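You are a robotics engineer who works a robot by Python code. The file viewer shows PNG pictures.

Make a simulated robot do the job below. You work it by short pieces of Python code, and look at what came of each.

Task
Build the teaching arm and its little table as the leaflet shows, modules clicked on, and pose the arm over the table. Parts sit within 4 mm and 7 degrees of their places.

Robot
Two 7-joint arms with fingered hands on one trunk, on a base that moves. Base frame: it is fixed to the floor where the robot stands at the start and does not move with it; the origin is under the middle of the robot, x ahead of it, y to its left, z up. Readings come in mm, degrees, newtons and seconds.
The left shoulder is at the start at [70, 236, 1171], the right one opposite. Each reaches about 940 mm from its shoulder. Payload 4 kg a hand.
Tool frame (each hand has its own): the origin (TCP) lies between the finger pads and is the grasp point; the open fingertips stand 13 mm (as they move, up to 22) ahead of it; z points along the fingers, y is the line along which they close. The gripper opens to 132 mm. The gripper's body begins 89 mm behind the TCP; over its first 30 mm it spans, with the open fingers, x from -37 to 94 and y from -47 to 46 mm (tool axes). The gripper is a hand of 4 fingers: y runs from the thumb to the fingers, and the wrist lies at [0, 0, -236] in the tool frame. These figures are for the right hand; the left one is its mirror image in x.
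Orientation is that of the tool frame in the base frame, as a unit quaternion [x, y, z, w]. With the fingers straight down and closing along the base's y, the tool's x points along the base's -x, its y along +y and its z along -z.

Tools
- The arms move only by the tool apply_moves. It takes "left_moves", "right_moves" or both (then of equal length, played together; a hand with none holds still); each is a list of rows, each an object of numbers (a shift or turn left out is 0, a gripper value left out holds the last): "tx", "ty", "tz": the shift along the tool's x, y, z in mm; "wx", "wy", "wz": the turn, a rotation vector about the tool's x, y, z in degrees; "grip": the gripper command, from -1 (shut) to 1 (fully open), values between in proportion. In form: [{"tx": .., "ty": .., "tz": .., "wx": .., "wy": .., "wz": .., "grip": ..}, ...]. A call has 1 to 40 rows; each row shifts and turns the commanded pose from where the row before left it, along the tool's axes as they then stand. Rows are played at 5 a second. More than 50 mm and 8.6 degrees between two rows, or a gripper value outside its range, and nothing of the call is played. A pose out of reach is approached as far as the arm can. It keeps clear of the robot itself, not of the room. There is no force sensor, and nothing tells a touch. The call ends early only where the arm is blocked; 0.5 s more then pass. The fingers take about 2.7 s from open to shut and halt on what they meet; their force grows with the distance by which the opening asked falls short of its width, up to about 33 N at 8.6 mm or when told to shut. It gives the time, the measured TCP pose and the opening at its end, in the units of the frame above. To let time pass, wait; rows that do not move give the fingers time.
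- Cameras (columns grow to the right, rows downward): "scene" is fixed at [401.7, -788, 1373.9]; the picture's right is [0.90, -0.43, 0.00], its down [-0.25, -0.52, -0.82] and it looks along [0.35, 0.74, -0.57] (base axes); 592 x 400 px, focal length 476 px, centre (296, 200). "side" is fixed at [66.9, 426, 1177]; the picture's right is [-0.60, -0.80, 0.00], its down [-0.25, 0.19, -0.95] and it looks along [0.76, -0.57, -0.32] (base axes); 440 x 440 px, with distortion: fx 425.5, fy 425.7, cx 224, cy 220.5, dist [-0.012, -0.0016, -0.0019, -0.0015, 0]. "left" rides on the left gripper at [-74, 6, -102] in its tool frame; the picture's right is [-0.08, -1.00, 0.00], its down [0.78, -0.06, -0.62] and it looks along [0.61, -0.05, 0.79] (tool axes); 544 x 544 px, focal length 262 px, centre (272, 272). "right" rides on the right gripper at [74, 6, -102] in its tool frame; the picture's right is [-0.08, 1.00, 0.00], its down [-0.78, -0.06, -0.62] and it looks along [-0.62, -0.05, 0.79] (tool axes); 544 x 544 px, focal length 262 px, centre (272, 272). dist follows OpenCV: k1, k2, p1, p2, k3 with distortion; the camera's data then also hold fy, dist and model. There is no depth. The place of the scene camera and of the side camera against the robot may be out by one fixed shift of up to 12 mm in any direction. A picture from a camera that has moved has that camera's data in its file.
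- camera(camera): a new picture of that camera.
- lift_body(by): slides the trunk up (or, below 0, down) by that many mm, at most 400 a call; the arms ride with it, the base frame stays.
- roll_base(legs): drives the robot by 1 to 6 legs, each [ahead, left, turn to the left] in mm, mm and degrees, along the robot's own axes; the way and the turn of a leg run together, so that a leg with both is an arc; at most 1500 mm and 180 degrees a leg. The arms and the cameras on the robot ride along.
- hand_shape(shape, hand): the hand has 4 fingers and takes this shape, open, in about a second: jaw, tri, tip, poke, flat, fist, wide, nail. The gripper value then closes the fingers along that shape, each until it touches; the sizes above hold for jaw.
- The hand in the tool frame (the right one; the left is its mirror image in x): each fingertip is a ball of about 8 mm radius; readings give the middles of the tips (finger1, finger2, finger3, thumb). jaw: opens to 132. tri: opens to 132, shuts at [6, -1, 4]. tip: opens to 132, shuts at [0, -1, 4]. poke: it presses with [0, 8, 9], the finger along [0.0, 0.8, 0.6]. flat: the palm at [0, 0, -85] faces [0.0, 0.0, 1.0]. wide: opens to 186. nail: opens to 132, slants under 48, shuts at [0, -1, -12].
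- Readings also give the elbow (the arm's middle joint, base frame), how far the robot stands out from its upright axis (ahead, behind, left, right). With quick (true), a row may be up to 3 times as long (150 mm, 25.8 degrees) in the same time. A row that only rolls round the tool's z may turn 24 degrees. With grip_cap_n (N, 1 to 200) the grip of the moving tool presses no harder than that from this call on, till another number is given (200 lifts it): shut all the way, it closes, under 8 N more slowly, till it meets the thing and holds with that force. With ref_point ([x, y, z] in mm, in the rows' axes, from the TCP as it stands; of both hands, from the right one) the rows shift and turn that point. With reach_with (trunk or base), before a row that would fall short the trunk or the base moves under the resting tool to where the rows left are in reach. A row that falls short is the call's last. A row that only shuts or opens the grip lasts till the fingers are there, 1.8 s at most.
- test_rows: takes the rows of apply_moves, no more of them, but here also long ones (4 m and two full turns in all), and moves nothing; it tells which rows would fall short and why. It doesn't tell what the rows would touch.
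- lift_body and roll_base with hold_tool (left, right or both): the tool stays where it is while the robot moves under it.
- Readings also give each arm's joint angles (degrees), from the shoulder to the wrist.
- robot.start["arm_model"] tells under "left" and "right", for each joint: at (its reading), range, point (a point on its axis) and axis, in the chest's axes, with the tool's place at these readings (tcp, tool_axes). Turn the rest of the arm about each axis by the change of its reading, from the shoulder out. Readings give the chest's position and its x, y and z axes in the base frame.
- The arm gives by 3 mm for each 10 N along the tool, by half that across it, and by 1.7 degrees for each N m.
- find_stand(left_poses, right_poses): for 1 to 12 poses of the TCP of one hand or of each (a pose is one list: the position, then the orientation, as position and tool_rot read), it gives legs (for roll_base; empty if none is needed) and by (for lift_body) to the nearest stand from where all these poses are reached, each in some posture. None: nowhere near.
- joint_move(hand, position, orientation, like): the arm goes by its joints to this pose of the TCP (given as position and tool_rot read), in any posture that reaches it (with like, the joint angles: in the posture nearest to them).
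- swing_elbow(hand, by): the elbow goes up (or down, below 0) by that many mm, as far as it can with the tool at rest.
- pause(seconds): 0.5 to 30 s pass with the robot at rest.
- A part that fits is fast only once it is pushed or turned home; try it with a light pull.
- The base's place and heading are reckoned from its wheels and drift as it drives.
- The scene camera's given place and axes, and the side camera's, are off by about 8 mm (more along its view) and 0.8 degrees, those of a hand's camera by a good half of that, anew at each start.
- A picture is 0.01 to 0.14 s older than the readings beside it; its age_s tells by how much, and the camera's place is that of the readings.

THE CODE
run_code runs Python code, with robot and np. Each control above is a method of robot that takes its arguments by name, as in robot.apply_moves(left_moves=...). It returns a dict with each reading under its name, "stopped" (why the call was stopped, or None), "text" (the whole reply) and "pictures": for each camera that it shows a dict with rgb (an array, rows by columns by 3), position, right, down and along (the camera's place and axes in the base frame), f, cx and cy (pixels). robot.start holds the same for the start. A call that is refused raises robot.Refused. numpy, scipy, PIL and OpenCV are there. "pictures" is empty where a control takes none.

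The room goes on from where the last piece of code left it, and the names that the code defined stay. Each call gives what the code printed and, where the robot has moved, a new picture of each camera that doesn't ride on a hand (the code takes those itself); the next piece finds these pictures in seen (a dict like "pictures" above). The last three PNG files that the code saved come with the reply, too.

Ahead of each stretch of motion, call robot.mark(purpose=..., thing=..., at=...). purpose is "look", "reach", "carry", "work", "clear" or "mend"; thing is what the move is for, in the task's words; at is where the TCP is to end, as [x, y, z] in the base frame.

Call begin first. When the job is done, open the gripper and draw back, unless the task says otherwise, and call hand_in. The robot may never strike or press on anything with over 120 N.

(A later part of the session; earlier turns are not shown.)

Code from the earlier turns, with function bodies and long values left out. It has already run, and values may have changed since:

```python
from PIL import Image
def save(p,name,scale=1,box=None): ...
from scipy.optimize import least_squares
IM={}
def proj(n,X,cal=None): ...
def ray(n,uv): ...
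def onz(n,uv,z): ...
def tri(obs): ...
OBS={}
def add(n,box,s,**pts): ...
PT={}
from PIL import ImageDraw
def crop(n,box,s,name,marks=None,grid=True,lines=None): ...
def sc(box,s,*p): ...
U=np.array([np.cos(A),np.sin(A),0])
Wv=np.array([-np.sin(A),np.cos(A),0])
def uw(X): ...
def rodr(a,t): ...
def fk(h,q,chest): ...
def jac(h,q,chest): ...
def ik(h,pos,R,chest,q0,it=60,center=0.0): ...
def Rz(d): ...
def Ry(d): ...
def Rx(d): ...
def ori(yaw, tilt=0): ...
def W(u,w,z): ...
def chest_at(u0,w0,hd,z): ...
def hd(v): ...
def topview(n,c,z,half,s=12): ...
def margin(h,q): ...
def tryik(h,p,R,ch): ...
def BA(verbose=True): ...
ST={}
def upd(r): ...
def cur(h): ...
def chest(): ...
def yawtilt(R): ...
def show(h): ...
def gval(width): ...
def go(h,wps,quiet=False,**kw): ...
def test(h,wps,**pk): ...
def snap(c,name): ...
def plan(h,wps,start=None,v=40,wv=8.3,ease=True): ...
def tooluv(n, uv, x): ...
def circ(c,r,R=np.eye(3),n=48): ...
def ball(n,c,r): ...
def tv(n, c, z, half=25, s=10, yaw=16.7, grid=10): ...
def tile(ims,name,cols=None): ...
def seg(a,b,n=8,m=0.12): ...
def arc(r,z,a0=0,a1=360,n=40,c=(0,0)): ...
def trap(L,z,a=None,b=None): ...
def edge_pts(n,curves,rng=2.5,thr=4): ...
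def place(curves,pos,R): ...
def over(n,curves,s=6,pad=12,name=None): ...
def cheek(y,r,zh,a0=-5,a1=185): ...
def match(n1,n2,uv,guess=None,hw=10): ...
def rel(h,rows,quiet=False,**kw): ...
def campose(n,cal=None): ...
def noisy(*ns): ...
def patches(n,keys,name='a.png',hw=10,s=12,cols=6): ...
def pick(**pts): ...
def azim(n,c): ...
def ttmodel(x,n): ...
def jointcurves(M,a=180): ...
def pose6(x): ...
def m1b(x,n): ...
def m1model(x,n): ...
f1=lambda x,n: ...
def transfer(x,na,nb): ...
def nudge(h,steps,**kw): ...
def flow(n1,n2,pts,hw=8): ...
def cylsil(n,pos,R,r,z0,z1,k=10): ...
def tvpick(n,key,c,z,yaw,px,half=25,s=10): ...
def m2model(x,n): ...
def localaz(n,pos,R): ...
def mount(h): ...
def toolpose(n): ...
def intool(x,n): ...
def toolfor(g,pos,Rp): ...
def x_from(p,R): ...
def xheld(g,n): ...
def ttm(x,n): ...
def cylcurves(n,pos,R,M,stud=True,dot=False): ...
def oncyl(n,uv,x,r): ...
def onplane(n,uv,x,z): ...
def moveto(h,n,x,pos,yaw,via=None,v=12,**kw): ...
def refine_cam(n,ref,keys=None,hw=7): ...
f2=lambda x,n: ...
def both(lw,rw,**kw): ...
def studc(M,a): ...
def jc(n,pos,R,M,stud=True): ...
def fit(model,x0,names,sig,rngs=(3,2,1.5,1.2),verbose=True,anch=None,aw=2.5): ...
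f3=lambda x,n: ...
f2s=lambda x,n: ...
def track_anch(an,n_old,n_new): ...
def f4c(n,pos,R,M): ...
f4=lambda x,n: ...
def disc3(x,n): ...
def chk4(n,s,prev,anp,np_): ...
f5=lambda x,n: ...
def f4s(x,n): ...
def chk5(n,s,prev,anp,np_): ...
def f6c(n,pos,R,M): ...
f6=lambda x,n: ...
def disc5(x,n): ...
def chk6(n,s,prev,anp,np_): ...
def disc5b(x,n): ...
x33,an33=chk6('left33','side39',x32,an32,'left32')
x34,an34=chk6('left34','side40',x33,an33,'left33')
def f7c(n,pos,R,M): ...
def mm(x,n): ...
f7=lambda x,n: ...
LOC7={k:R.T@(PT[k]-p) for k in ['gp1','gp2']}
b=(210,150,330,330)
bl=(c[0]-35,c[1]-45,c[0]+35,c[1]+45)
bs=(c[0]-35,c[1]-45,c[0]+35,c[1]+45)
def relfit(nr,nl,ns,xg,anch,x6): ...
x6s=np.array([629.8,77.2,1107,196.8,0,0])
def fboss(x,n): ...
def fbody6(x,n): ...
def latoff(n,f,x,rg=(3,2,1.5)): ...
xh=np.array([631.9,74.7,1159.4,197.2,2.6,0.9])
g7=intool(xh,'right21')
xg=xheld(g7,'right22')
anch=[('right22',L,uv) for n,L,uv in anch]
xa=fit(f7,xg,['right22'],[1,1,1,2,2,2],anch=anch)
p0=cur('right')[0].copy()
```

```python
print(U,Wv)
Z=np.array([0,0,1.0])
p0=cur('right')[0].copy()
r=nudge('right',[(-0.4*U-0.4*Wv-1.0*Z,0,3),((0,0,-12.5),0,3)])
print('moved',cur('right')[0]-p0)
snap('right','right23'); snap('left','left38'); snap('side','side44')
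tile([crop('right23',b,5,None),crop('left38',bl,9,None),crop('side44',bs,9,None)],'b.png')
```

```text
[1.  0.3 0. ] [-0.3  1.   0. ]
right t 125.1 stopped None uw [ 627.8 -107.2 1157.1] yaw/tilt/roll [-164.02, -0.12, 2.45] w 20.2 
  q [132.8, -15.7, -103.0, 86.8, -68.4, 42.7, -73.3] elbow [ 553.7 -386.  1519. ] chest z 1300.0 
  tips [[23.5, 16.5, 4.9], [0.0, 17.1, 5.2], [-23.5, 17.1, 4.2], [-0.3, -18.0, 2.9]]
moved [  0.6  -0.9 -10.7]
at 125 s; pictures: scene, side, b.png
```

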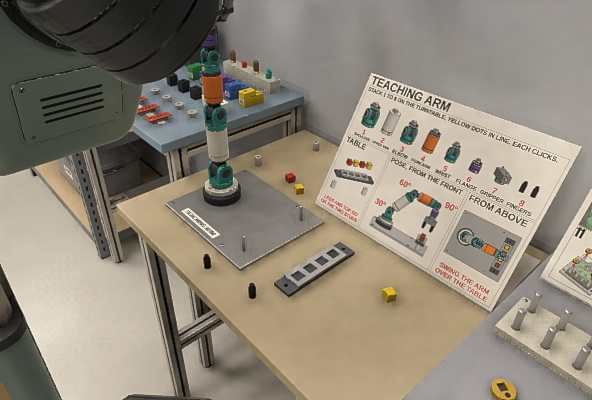

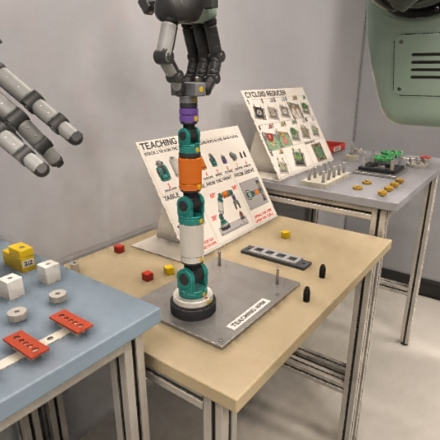

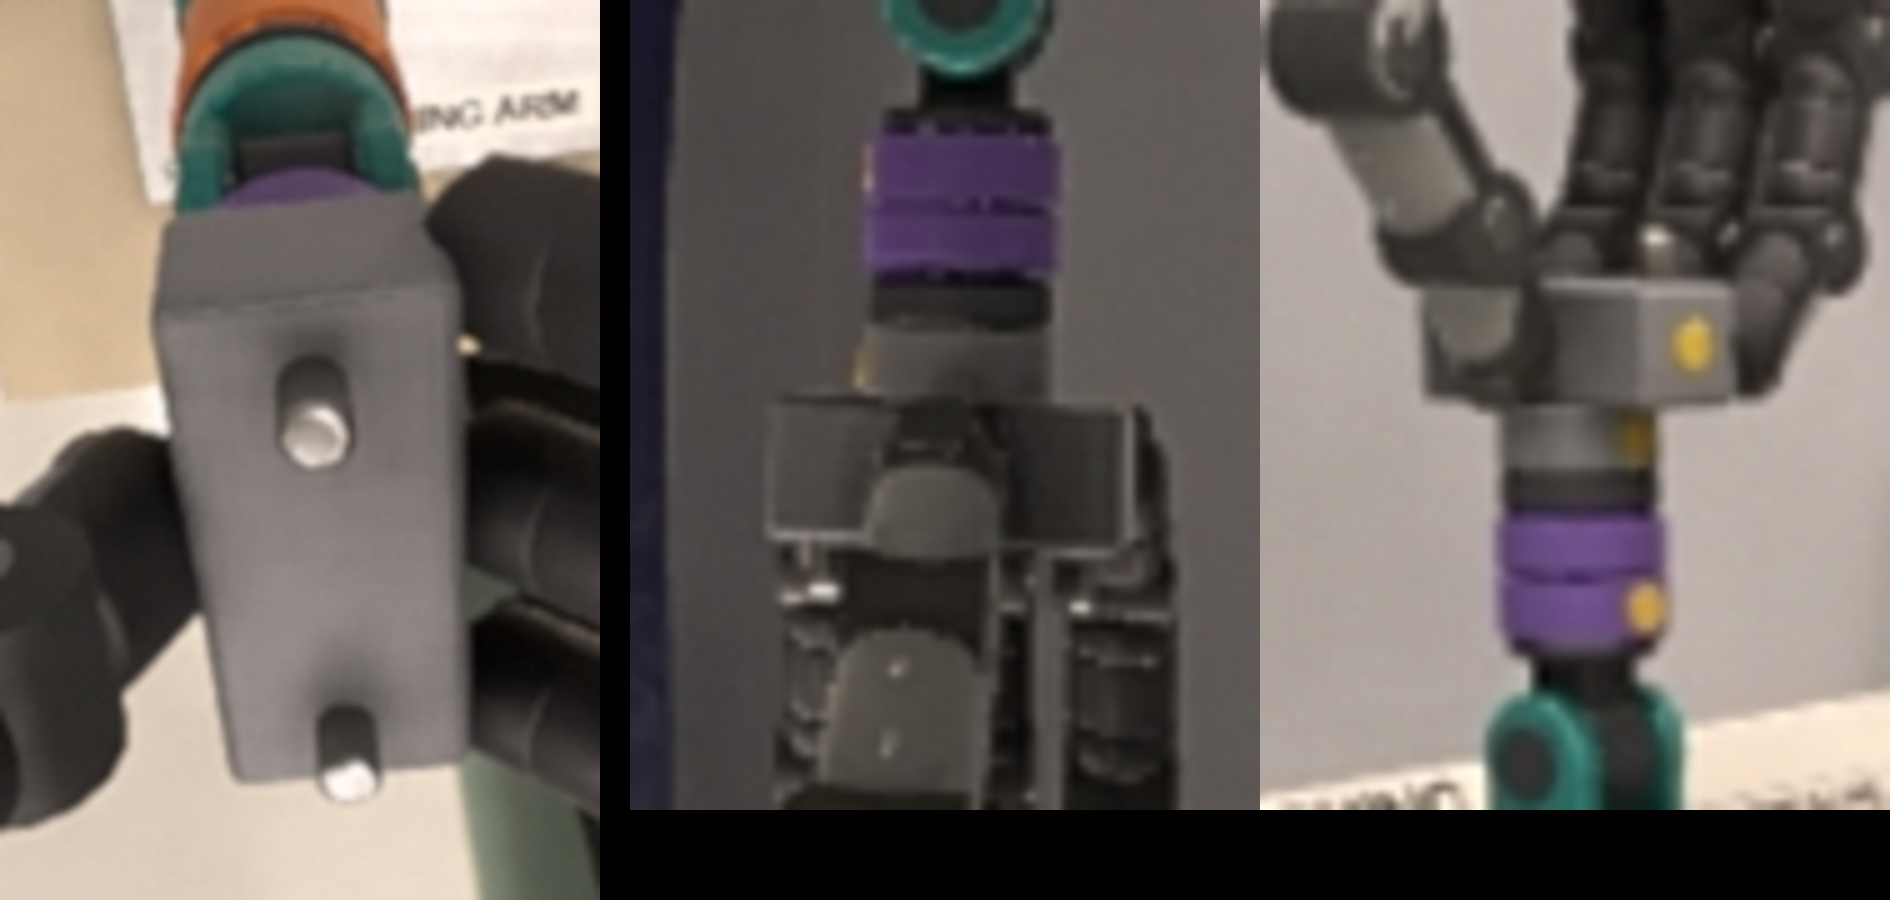

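```python
p0=cur('right')[0].copy()
r=nudge('right',[((0,0,-2.3),0,1.2)],ease=False); p1=cur('right')[0].copy(); print('press',p1-p0)
r=nudge('right',[((0,0,8.1),0,3)],ease=False); p2=cur('right')[0].copy(); print('pull',p2-p0)
snap('right','right24'); snap('left','left39'); snap('side','side45')
tile([crop('right24',b,5,None),crop('left39',bl,9,None),crop('side45',bs,9,None)],'b.png')
```

```text
right t 125.9 stopped None uw [ 626.8 -106.2 1157.3] yaw/tilt/roll [-163.9, -0.13, 2.33] w 20.3 
  q [132.8, -15.6, -103.0, 87.0, -68.4, 42.5, -73.2] elbow [ 554.  -386.3 1520.6] chest z 1301.8 
  tips [[23.5, 16.5, 4.9], [0.0, 17.1, 5.2], [-23.5, 17.1, 4.2], [-0.3, -18.0, 2.9]]
press [-1.2  0.7  0.2]
right t 126.6 stopped None uw [ 626.6 -107.8 1158.5] yaw/tilt/roll [-163.9, 0.11, 2.41] w 20.2 
  q [133.0, -15.6, -103.0, 86.9, -68.5, 42.9, -73.4] elbow [ 550.5 -386.5 1517.3] chest z 1299.8 
  tips [[23.5, 16.5, 4.9], [0.0, 17.1, 5.2], [-23.5, 17.1, 4.2], [-0.3, -18.0, 2.9]]
pull [-1.  -0.9  1.4]
at 127 s; pictures: scene, side, b.png
```

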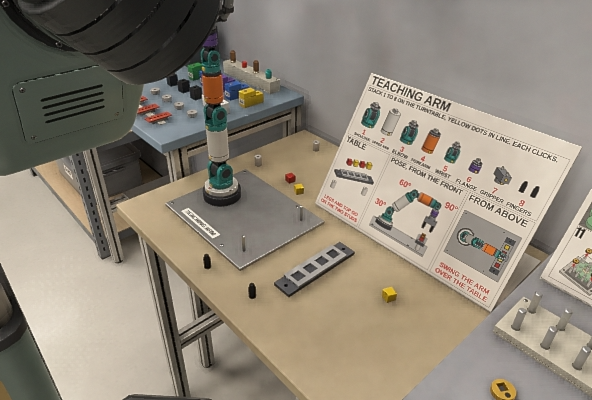

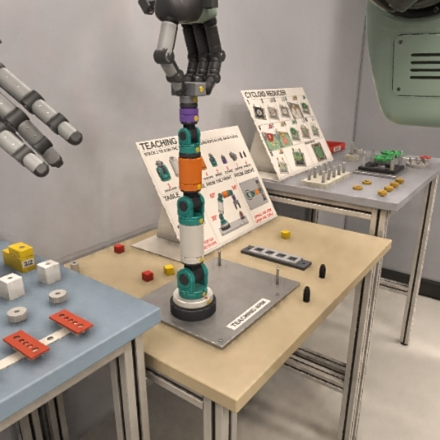

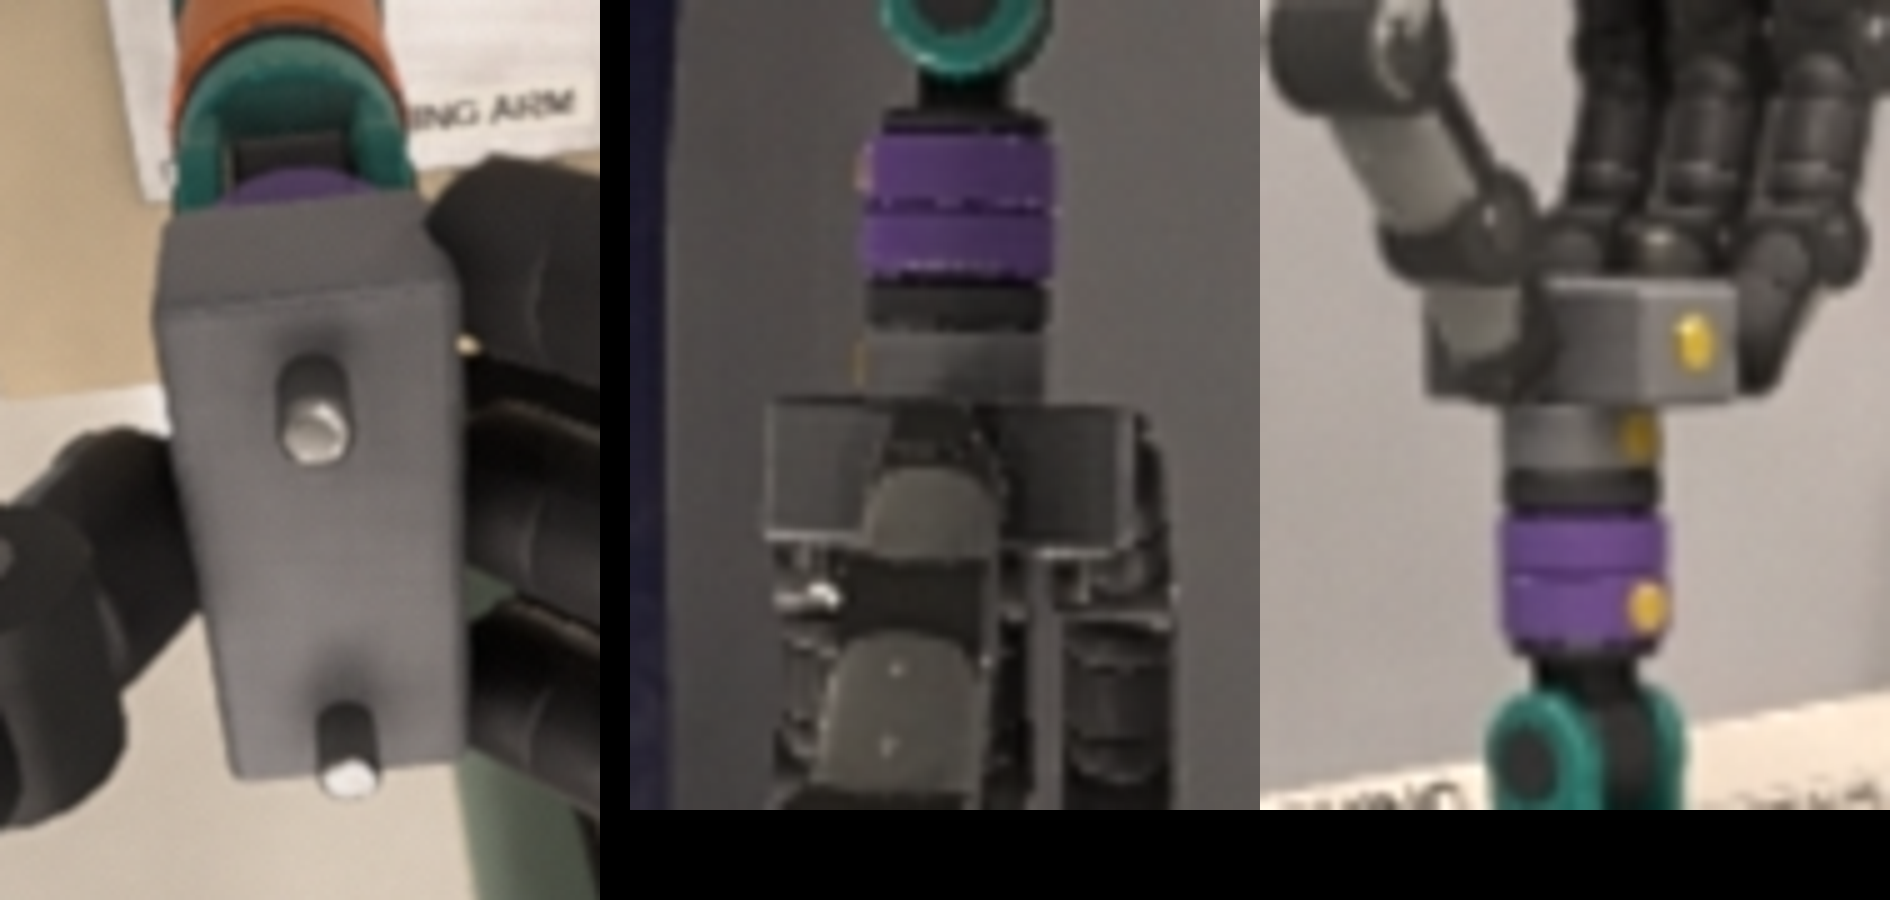

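```python
def bestviews(P,k=4,cams=None):
    out=[]
    for n,(c,p) in IM.items():
        if cams and c not in cams: continue
        try:
            uv=proj(n,P); o,d=ray(n,uv)
        except Exception: continue
        H,Wd=p['rgb'].shape[:2]
        if (P-o)@d<=0 or uv.min()<10 or uv[0]>Wd-10 or uv[1]>H-10: continue
        s=np.linalg.norm(proj(n,P+np.array([0,0,1.]))-uv); s2=max(np.linalg.norm(proj(n,P+U)-uv),np.linalg.norm(proj(n,P+Wv)-uv))
        out.append((round(max(s,s2),2),n))
    return sorted(out,reverse=True)[:k]
def around(n,P,half=25,size=300,**kw):
    uv=proj(n,P); s=max(np.linalg.norm(proj(n,P+v)-uv) for v in (U,Wv,Z)); h=int(np.ceil(half*s)); c=np.round(uv).astype(int)
    box=(c[0]-h,c[1]-h,c[0]+h,c[1]+h); im=crop(n,box,size/(2*h),None,**kw); ImageDraw.Draw(im).text((3,3),n,fill=(255,255,0)); return im
ims=[]
for k in ['fAt','fBt']:
    P=PT[k]-np.array([0,0,14]); bv=bestviews(P,12); print(k,PT[k],bv, list(OBS[k]))
    ims+=[around(n,P) for s,n in bv]
tile(ims,'a.png',6)
```

```text
fAt [ 538.9 -122.9  790.1] [(np.float64(1.23), 'right12'), (np.float64(1.23), 'right11'), (np.float64(1.15), 'left0'), (np.float64(1.09), 'right20'), (np.float64(1.07), 'right19'), (np.float64(0.95), 'left27'), (np.float64(0.91), 'left7'), (np.float64(0.9), 'left8'), (np.float64(0.9), 'left6'), (np.float64(0.87), 'right0'), (np.float64(0.86), 'right10'), (np.float64(0.81), 'right18')] ['scene0', 'side0', 'right0', 'left1', 'left9', 'right10', 'right18']
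fBt [ 589.3 -225.7  790.1] [(np.float64(1.53), 'right11'), (np.float64(1.52), 'right12'), (np.float64(1.31), 'right16'), (np.float64(1.3), 'right17'), (np.float64(1.3), 'right15'), (np.float64(1.26), 'right14'), (np.float64(1.22), 'right13'), (np.float64(1.21), 'right20'), (np.float64(1.19), 'right19'), (np.float64(1.1), 'right10'), (np.float64(1.08), 'left7'), (np.float64(1.06), 'left6')] ['scene0', 'side0', 'right0', 'right18']
at 127 s; pictures: a.png
```

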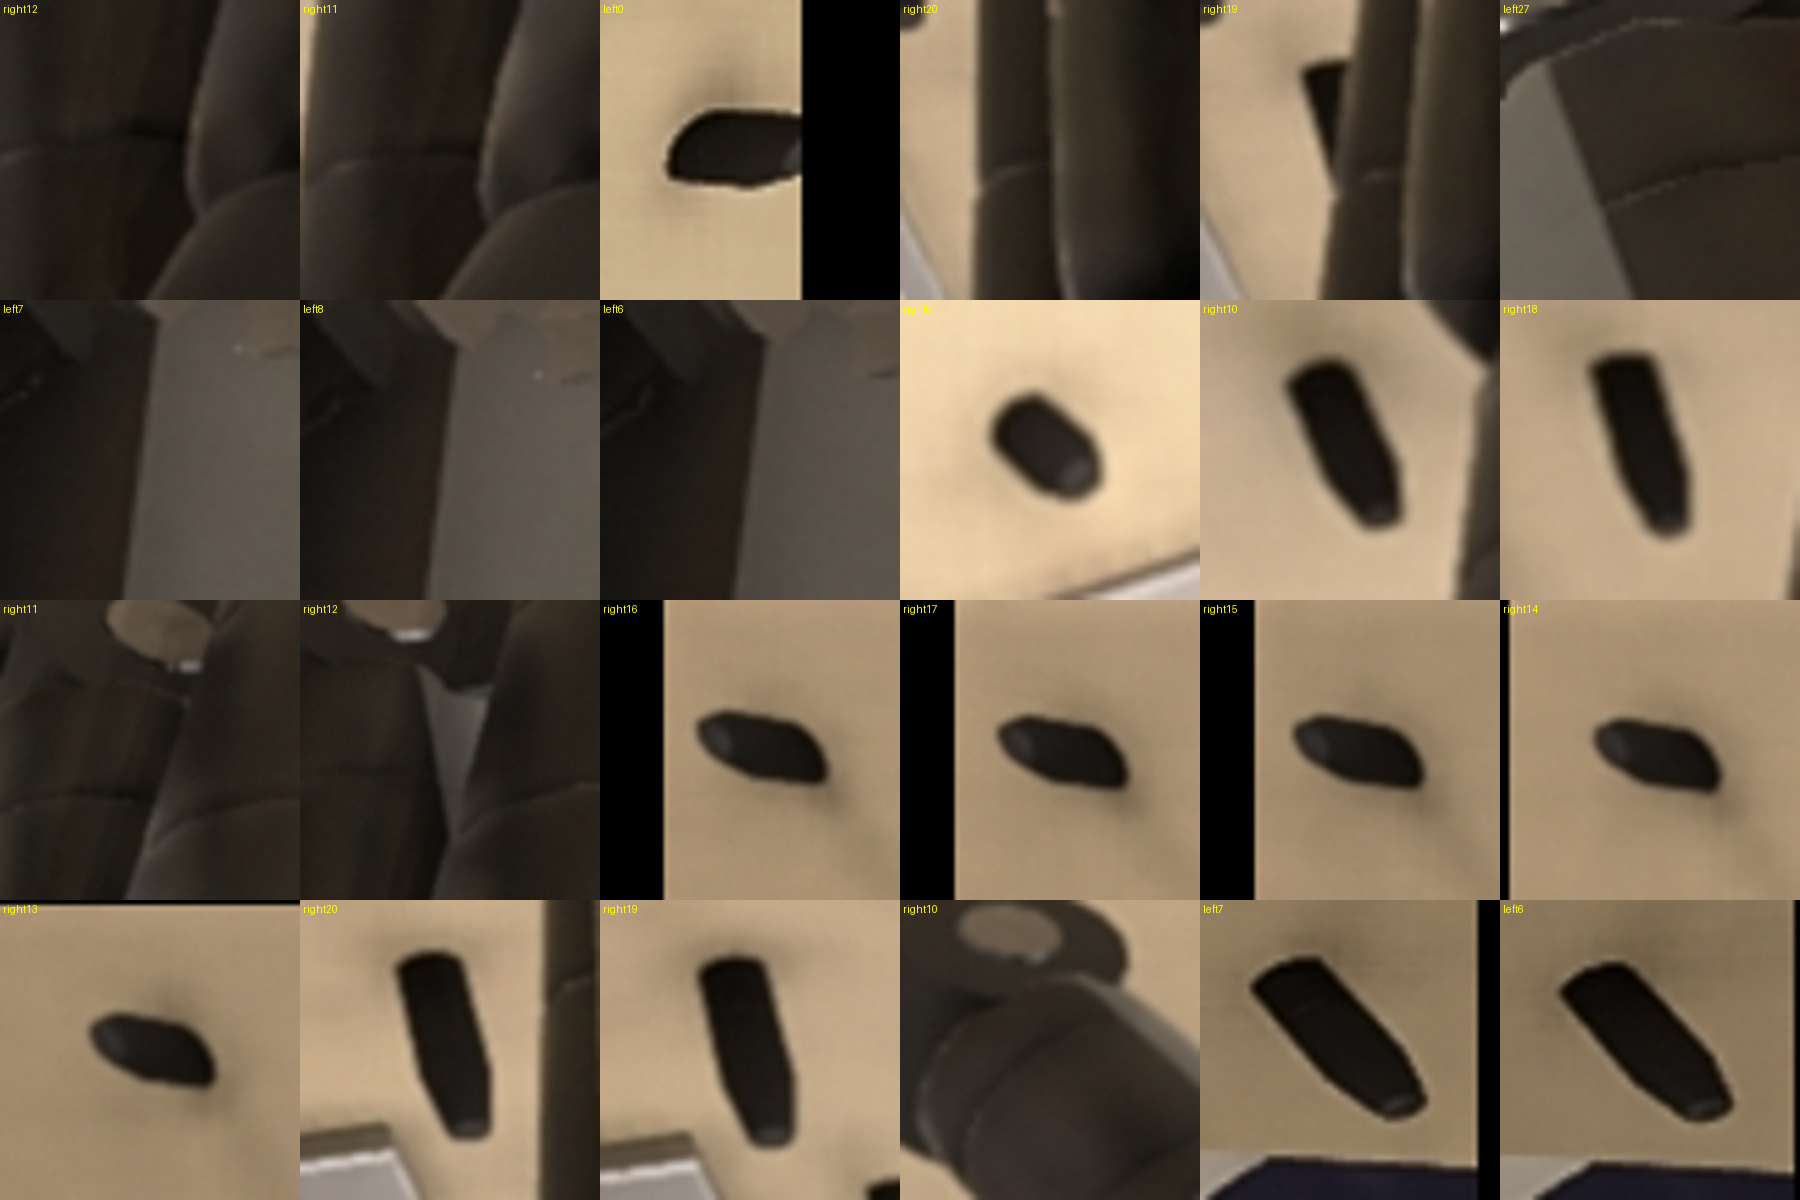

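```python
def conesil(n,pos,R,r0,z0,r1,z1,k=5):
    o=ray(n,np.array([200,200.]))[0]; c=R.T@(o-pos); D=np.hypot(c[0],c[1]); a=np.arctan2(c[1],c[0]); m=(r1-r0)/(z1-z0)
    rc=r0+m*(c[2]-z0); cs=np.clip(rc/D,-1,1); out=[]
    for sg in (1,-1):
        t=a+sg*np.arccos(cs); zz=np.linspace(z0+0.15*(z1-z0),z1-0.15*(z1-z0),k); rr=r0+m*(zz-z0)
        out.append(np.c_[rr*np.cos(t),rr*np.sin(t),zz])
    return out
def f8c(n,pos,R,M):
    a=localaz(n,pos,R)
    return place(cylsil(n,pos,R,M['r'],1.5,M['Hc']-1.5,8)+conesil(n,pos,R,M['r'],M['Hc'],M['rt'],M['H'])+[arc(M['r'],0,a-65,a+65,10),arc(M['rt'],M['H'],a+125,a+235,8)],pos,R)
def f8free(x,n): return f8c(n,np.array([x[0],x[1],x[2]]),np.eye(3),dict(r=x[3],Hc=x[4],rt=x[5],H=x[6]))
vB=['right19','right20','right13','right16','left6','left7','right18']
xB=fit(f8free,[589.3,-225.7,762.3,6,19,4,28],vB,[2,2,1,1,3,1,2])
tile([over(n,f8free(xB,n),8) for n in vB],'a.png',4)
```

```text
fit [589.25, -225.67, 761.2, 5.96, 19.71, 3.46, 28.54] sd [0.04, 0.1, 0.12, 0.05, 0.56, 0.16, 0.18] rms 0.47 anch []
at 127 s; pictures: a.png
```

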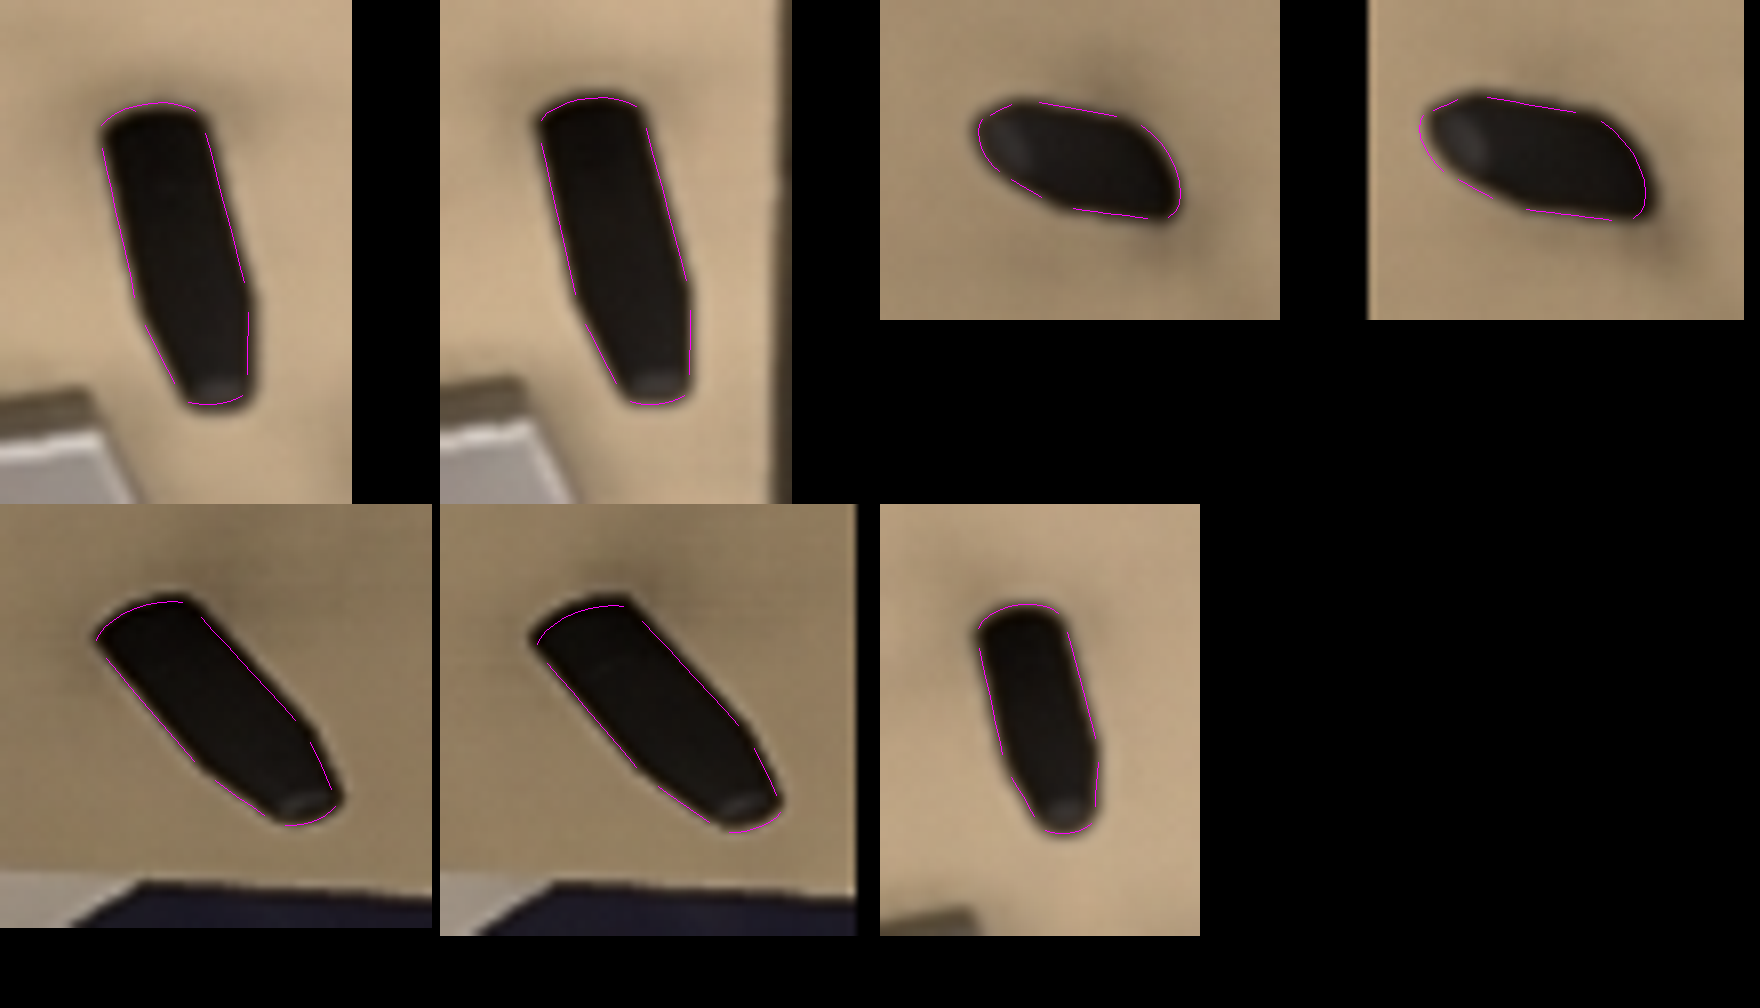

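```python
M8=dict(r=6.0,Hc=19.3,rt=3.55,H=28.2); f8=lambda x,n: f8c(n,*pose6(x),M8)
fB=np.array([589.25,-225.67,762.0])
vA=['right10','right18','right0','left1','left9']
xA=fit(f8,[538.9,-122.9,762,0,0,0],vA,[2,2,.5,.01,.01,.01])
for yaw in (196.8,170,150):
    wps=[(W(627,-112,1195),None,None),(W(600,-220,1170),ori(196.8+(yaw-196.8)*0.2,0),gval(40)),(W(510,-375,880),ori(yaw,0),None,48),(fB+[0,0,44],None,None,30),(fB+[0,0,16],None,None)]
    test('right',wps)
    rows,poses=plan('right',wps); q=np.array(ST['right']['joints'] if 'right' in ST and 'joints' in ST['right'] else [133.0, -15.6, -103.0, 86.9, -68.5, 42.9, -73.4])
    for p,R in poses: q,e,P=ik('right',p,R,chest(),q,center=0.5)
    print(yaw,np.round(q),round(e,1),[np.round(uw(a)) for a in P[[3,5]]])
```

```text
fit [539.06, -122.81, 761.93, 0.0, 0.0, 0.0] sd [0.09, 0.1, 0.11, 0.01, 0.01, 0.01] rms 0.34 anch []
16 rows: every row is in reach
right fingertips at the last pose, as now bent (base frame): [[617.0, -235.0, 775.0], [595.0, -242.0, 775.0], [573.0, -248.0, 775.0], [585.0, -208.0, 777.0]]
196.8 [  79.   20. -129.  126.  -59.  -33.  -79.] 0.0 [array([ 638., -603., 1218.]), array([ 500., -385., 1014.])]
16 rows: every row is in reach
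right fingertips at the last pose, as now bent (base frame): [[610.0, -246.0, 775.0], [587.0, -242.0, 775.0], [564.0, -238.0, 775.0], [593.0, -207.0, 777.0]]
170 [  79.   21. -128.  126.  -60.  -33.  -52.] 0.0 [array([ 636., -605., 1216.]), array([ 500., -385., 1014.])]
16 rows: every row is in reach
right fingertips at the last pose, as now bent (base frame): [[601.0, -251.0, 775.0], [582.0, -240.0, 775.0], [562.0, -228.0, 775.0], [599.0, -209.0, 777.0]]
150 [  78.   21. -128.  126.  -60.  -33.  -32.] 0.0 [array([ 636., -607., 1215.]), array([ 500., -385., 1014.])]
at 127 s; pictures: scene, side
```

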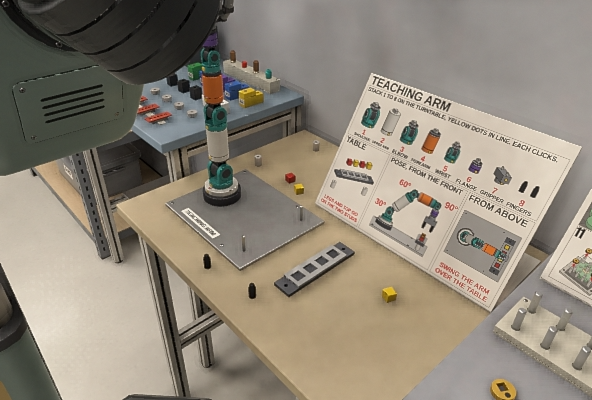

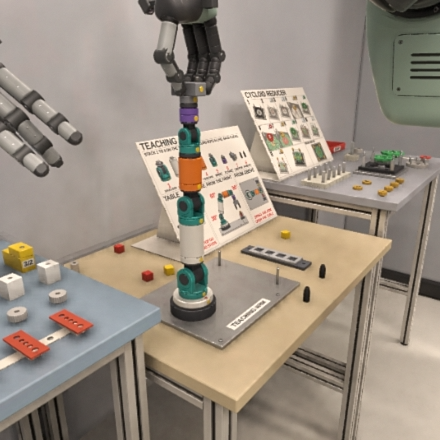

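```python
robot.mark(purpose='clear',thing='gripper module',at=list(W(627,-112,1200)))
r=nudge('right',[((0,0,-2.5),0,3,gval(36))],quiet=True)
r=upd(robot.hand_shape(shape='tip',hand='right')); show('right')
robot.mark(purpose='reach',thing='finger (8)',at=list(fB+[0,0,16.5]))
wps=[(W(627,-112,1200),None,None),(W(610,-215,1195),ori(196.8,0),gval(60)),(W(510,-375,880),None,gval(34),48),(fB+[0,0,42],None,None,30)]
r=go('right',wps)
snap('right','right25'); snap('left','left40'); snap('side','side46')
xb=fit(f8,[*fB,0,0,0],['right25'],[2,2,.3,.01,.01,.01])
tile([crop('right25',(0,0,544,544),1.4,None),over('right25',f8(xb,'right25'),8),crop('left40',bl,8,None)],'a.png')
```

```text
right t 128.2 stopped None uw [ 626.7 -107.9 1158.8] yaw/tilt/roll [-163.79, -0.13, 2.33] w 124.7 
  q [133.0, -15.6, -103.0, 86.9, -68.5, 42.8, -73.4] elbow [ 554.  -386.8 1519.3] chest z 1300.0 
  tips [[22.4, 91.1, -2.9], [0.2, 72.5, 6.1], [-22.9, 94.9, -6.2], [0.3, -70.2, 5.1]]
right t 132.3 stopped None uw [ 497.2 -385.   803.5] yaw/tilt/roll [-163.45, -0.02, -0.11] w 33.1 
  q [83.6, 18.5, -129.1, 130.9, -60.3, -30.7, -72.7] elbow [ 645.5 -595.8 1242.6] chest z 1299.2 
  tips [[23.4, 98.8, -9.1], [0.2, 24.8, 4.6], [-23.4, 101.9, -12.1], [0.5, -27.1, 3.2]]
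fit [591.45, -225.99, 765.0, -0.0, 0.0, -0.0] sd [0.33, 0.09, 0.62, 0.01, 0.01, 0.01] rms 0.75 anch []
at 132 s; pictures: scene, side
```

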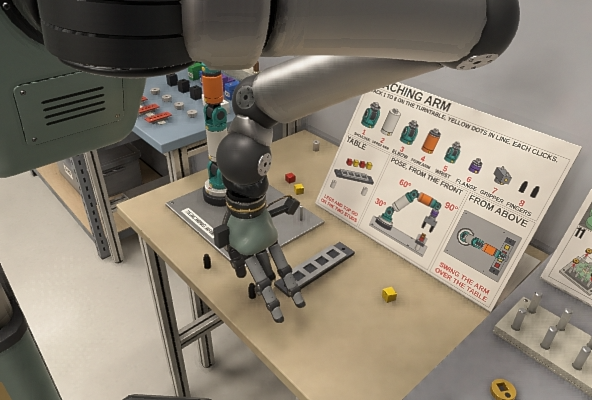

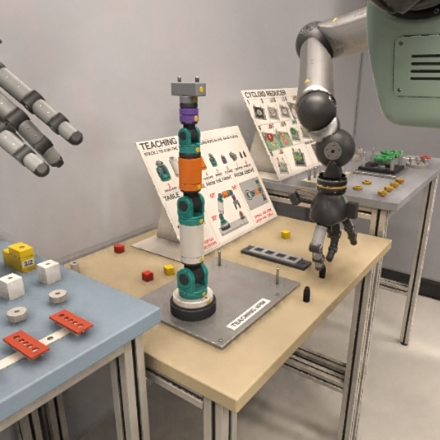

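```python
xb=fit(f8,[*fB,0,0,0],['right25'],[2,2,.02,.01,.01,.01])
tile([crop('right25',(0,0,544,544),1.4,None),over('right25',f8(xb,'right25'),8),crop('left40',bl,8,None)],'c.png')
print(uw(xb[:3]),uw(fB))
```

```text
fit [589.84, -226.36, 762.0, 0.0, 0.0, -0.0] sd [0.12, 0.08, 0.02, 0.01, 0.01, 0.01] rms 0.53 anch []
[ 499.9 -386.3  762. ] [ 499.5 -385.5  762. ]
at 132 s; pictures: none, as the robot has not moved
```

```python
import os,time
print(os.getcwd(), [(f,os.path.getsize(f),round(time.time()-os.path.getmtime(f))) for f in os.listdir('.') if f.endswith('.png')][:40])
print(Image.open('c.png').size)
crop('right25',(0,0,544,544),1.4,'d.png')
```

```text
/workdir/runs/start0 [('r.png', 709879, 411), ('a.png', 748823, 22), ('c.png', 747168, 11), ('l.png', 811290, 412), ('b.png', 582299, 131)]
(2283, 761)
at 132 s; pictures: d.png
```

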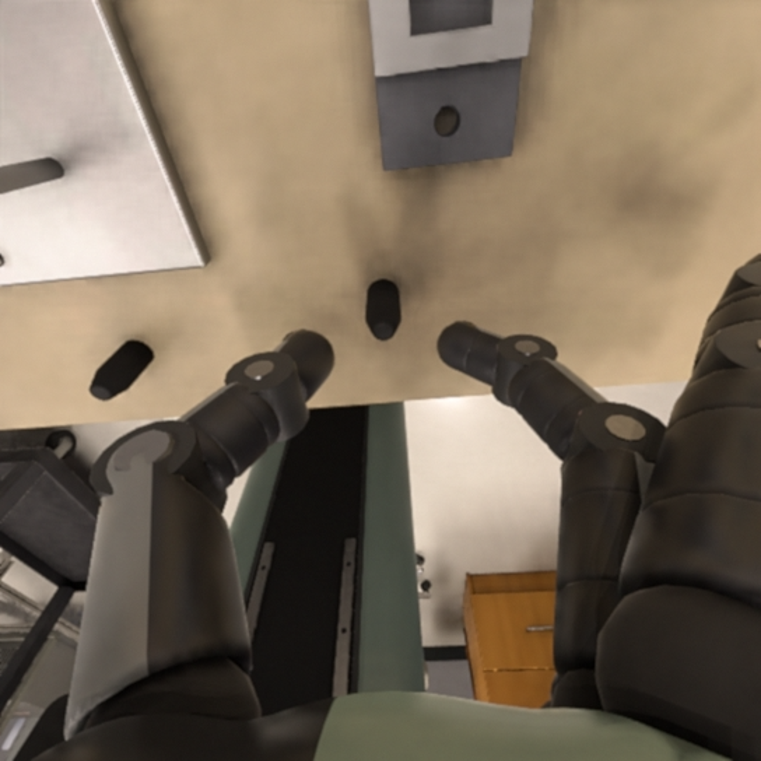

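```python
r=go('right',[(W(499.2,-386.2,778.6),None,gval(24),9)])
snap('right','right26')
xb=fit(f8,[*fB,0,0,0],['right26'],[2,2,.02,.01,.01,.01]); print(uw(xb[:3]), intool(xb,'right26')[0])
xb2=fit(f8,[*fB,0,0,0],['right26','right25','right19','right13'],[2,2,2,.01,.01,.01])
tile([crop('right26',(170,150,380,360),4,None),over('right26',f8(xb,'right26'),8)],'a.png')
```

```text
right t 133.3 stopped None uw [ 499.5 -386.1  777.8] yaw/tilt/roll [-163.45, 0.28, 0.31] w 22.3 
  q [77.9, 20.8, -127.5, 126.3, -60.8, -33.0, -78.3] elbow [ 635.5 -607.6 1212.6] chest z 1301.3 
  tips [[23.4, 103.7, -12.6], [0.7, 18.7, 5.0], [-23.0, 102.3, -13.4], [-0.3, -22.0, 4.2]]
fit [589.27, -227.1, 762.01, 0.0, 0.0, -0.0] sd [0.15, 0.1, 0.02, 0.01, 0.01, 0.01] rms 0.77 anch []
[ 499.2 -386.9  762. ] [ 0.4 -1.  17.3]
fit [589.44, -226.48, 762.09, 0.0, -0.0, -0.0] sd [0.06, 0.05, 0.11, 0.01, 0.01, 0.01] rms 0.46 anch []
at 133 s; pictures: scene, side, a.png
```

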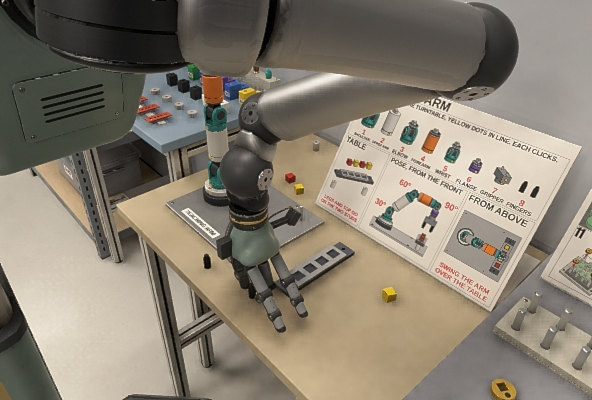

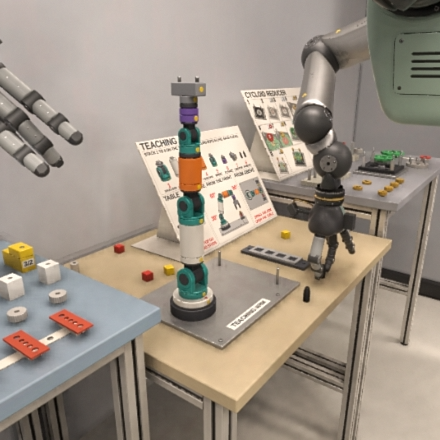

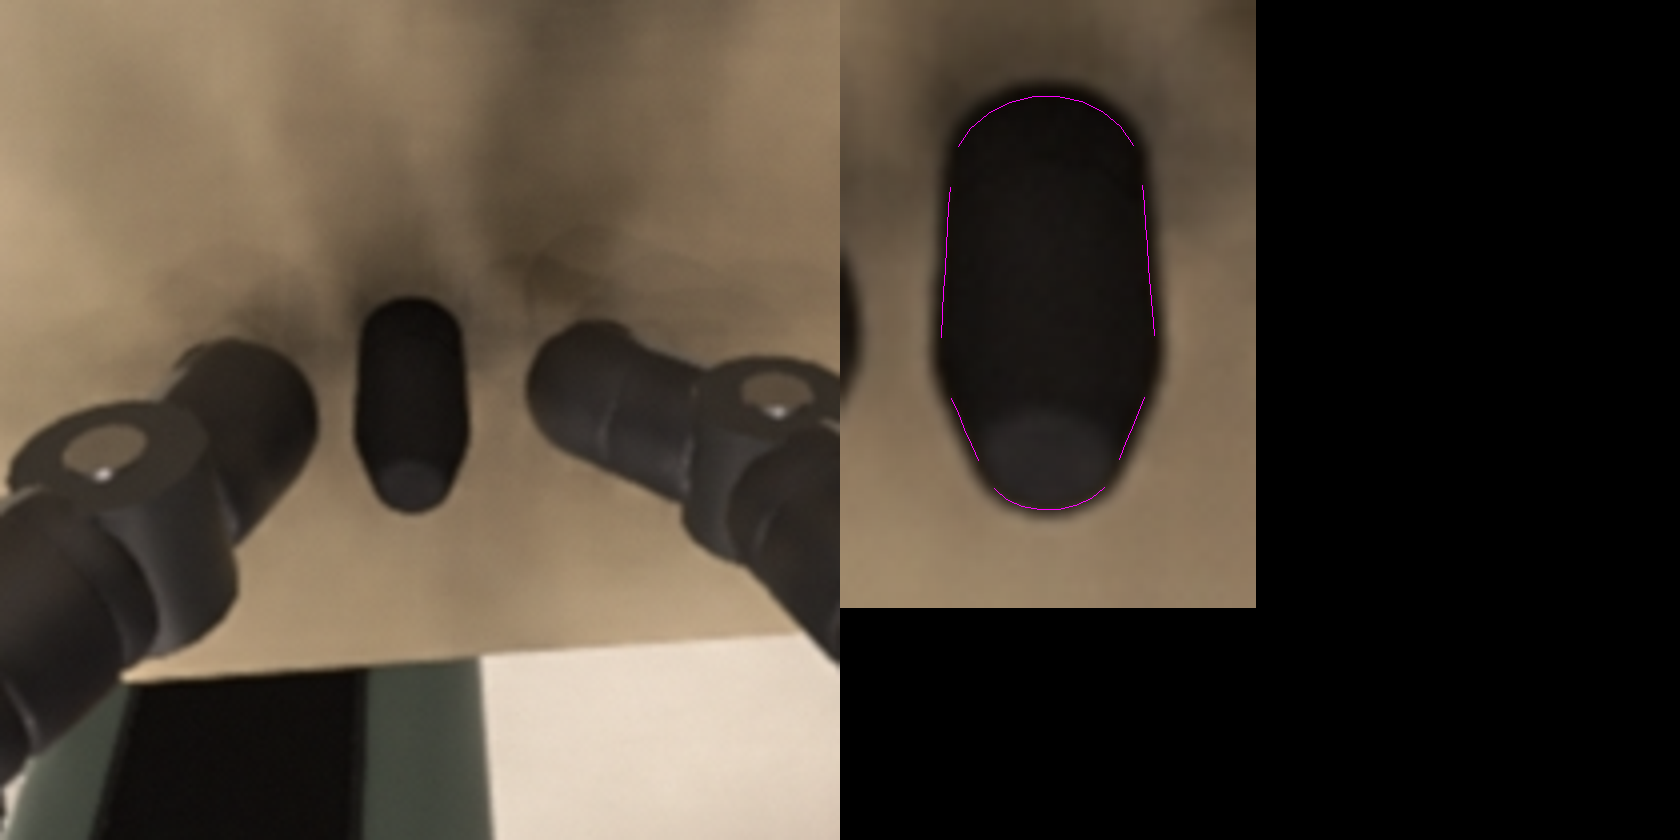

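```python
xB=fit(f8free,[589.4,-226.5,762.0,6.3,19.5,3.8,29],['right25','right26','right19','right13','left6'],[2,2,1,1,3,1,2])
M8.update(r=xB[3],Hc=xB[4],rt=xB[5],H=xB[6])
# pins
x7=xheld(g7,'right24'); print(x7); p7,R7=pose6(x7)
pinN=p7+R7@np.array([18,0,35.5]); pinF=p7+R7@np.array([-18,0,35.5]); print(uw(pinN),uw(pinF))
tile([around('left40',(pinN+pinF)/2,40,600,marks=[pinN,pinF]),around('side46',(pinN+pinF)/2,40,600,marks=[pinN,pinF])],'a.png')
p,R=cur('right')
wps=[(p+[0,0,14],None,None,7),(p+[0,0,60],None,None,25),(W(590,-230,1150),ori(196.8,0),None,48),(W(604,-160,1200),None,None),(pinN+[0,0,17+14],None,None,25)]
test('right',wps)
```

```text
fit [589.43, -226.61, 761.31, 6.25, 19.44, 3.44, 29.08] sd [0.06, 0.05, 0.2, 0.05, 0.51, 0.14, 0.3] rms 0.55 anch []
[ 631.    76.7 1134.5  196.7    0.1   -0.3]
[ 608.3 -107.9 1169.9] [ 644.3 -107.9 1170.1]
19 rows: every row is in reach
right fingertips at the last pose, as now bent (base frame): [[665.0, -22.0, 1215.0], [618.0, 52.0, 1198.0], [621.0, -36.0, 1216.0], [607.0, 91.0, 1199.0]]
at 133 s; pictures: scene, side, a.png
```

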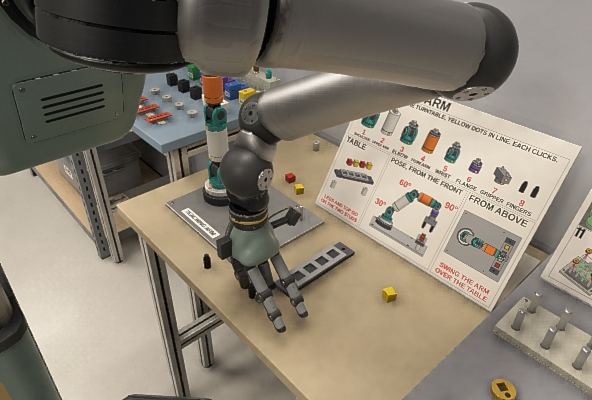

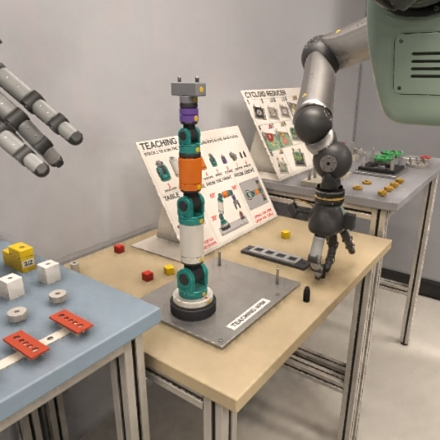

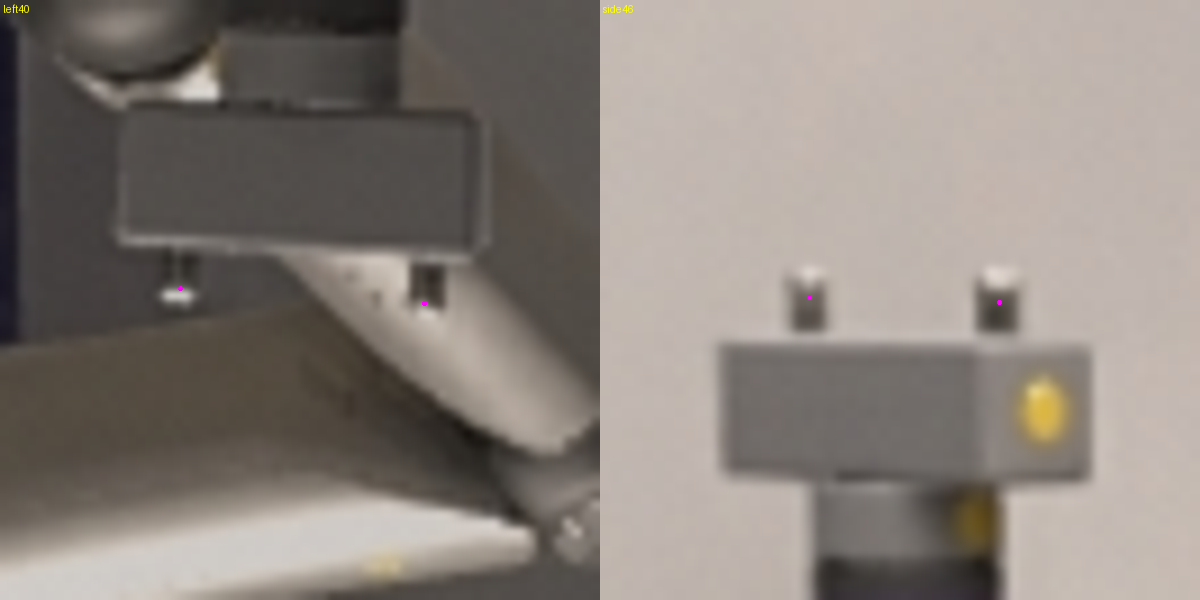

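```python
robot.mark(purpose='carry',thing='finger (8)',at=list(pinN+[0,0,9]))
p,R=cur('right')
rows=[dict(grip=gval(2.5))]+plan('right',[(p+[0,0,14],None,None,7),(p+[0,0,60],None,None,25),(W(590,-230,1150),ori(196.8,0),None,48),(W(604,-160,1200),None,None),(pinN+[0,0,17+14],None,None,25)])[0]
r=upd(robot.apply_moves(right_moves=rows)); show('right')
snap('right','right27'); snap('left','left41'); snap('side','side47')
b8=(210,170,330,330)
tile([crop('right27',b8,5,None),around('left41',pinN+[0,0,10],35,600),around('side47',pinN+[0,0,10],35,600)],'a.png')
```

```text
right t 138.6 stopped None uw [ 607.5 -109.2 1204.2] yaw/tilt/roll [-163.32, -0.37, -0.18] w 8.6 
  q [138.3, -11.9, -99.6, 90.2, -67.1, 46.4, -71.1] elbow [ 536.9 -406.  1545.1] chest z 1300.4 
  tips [[23.2, 77.1, 4.5], [0.4, 10.7, 5.3], [-23.9, 79.0, 3.5], [-1.2, -14.3, 2.1]]
at 139 s; pictures: scene, side, a.png
```

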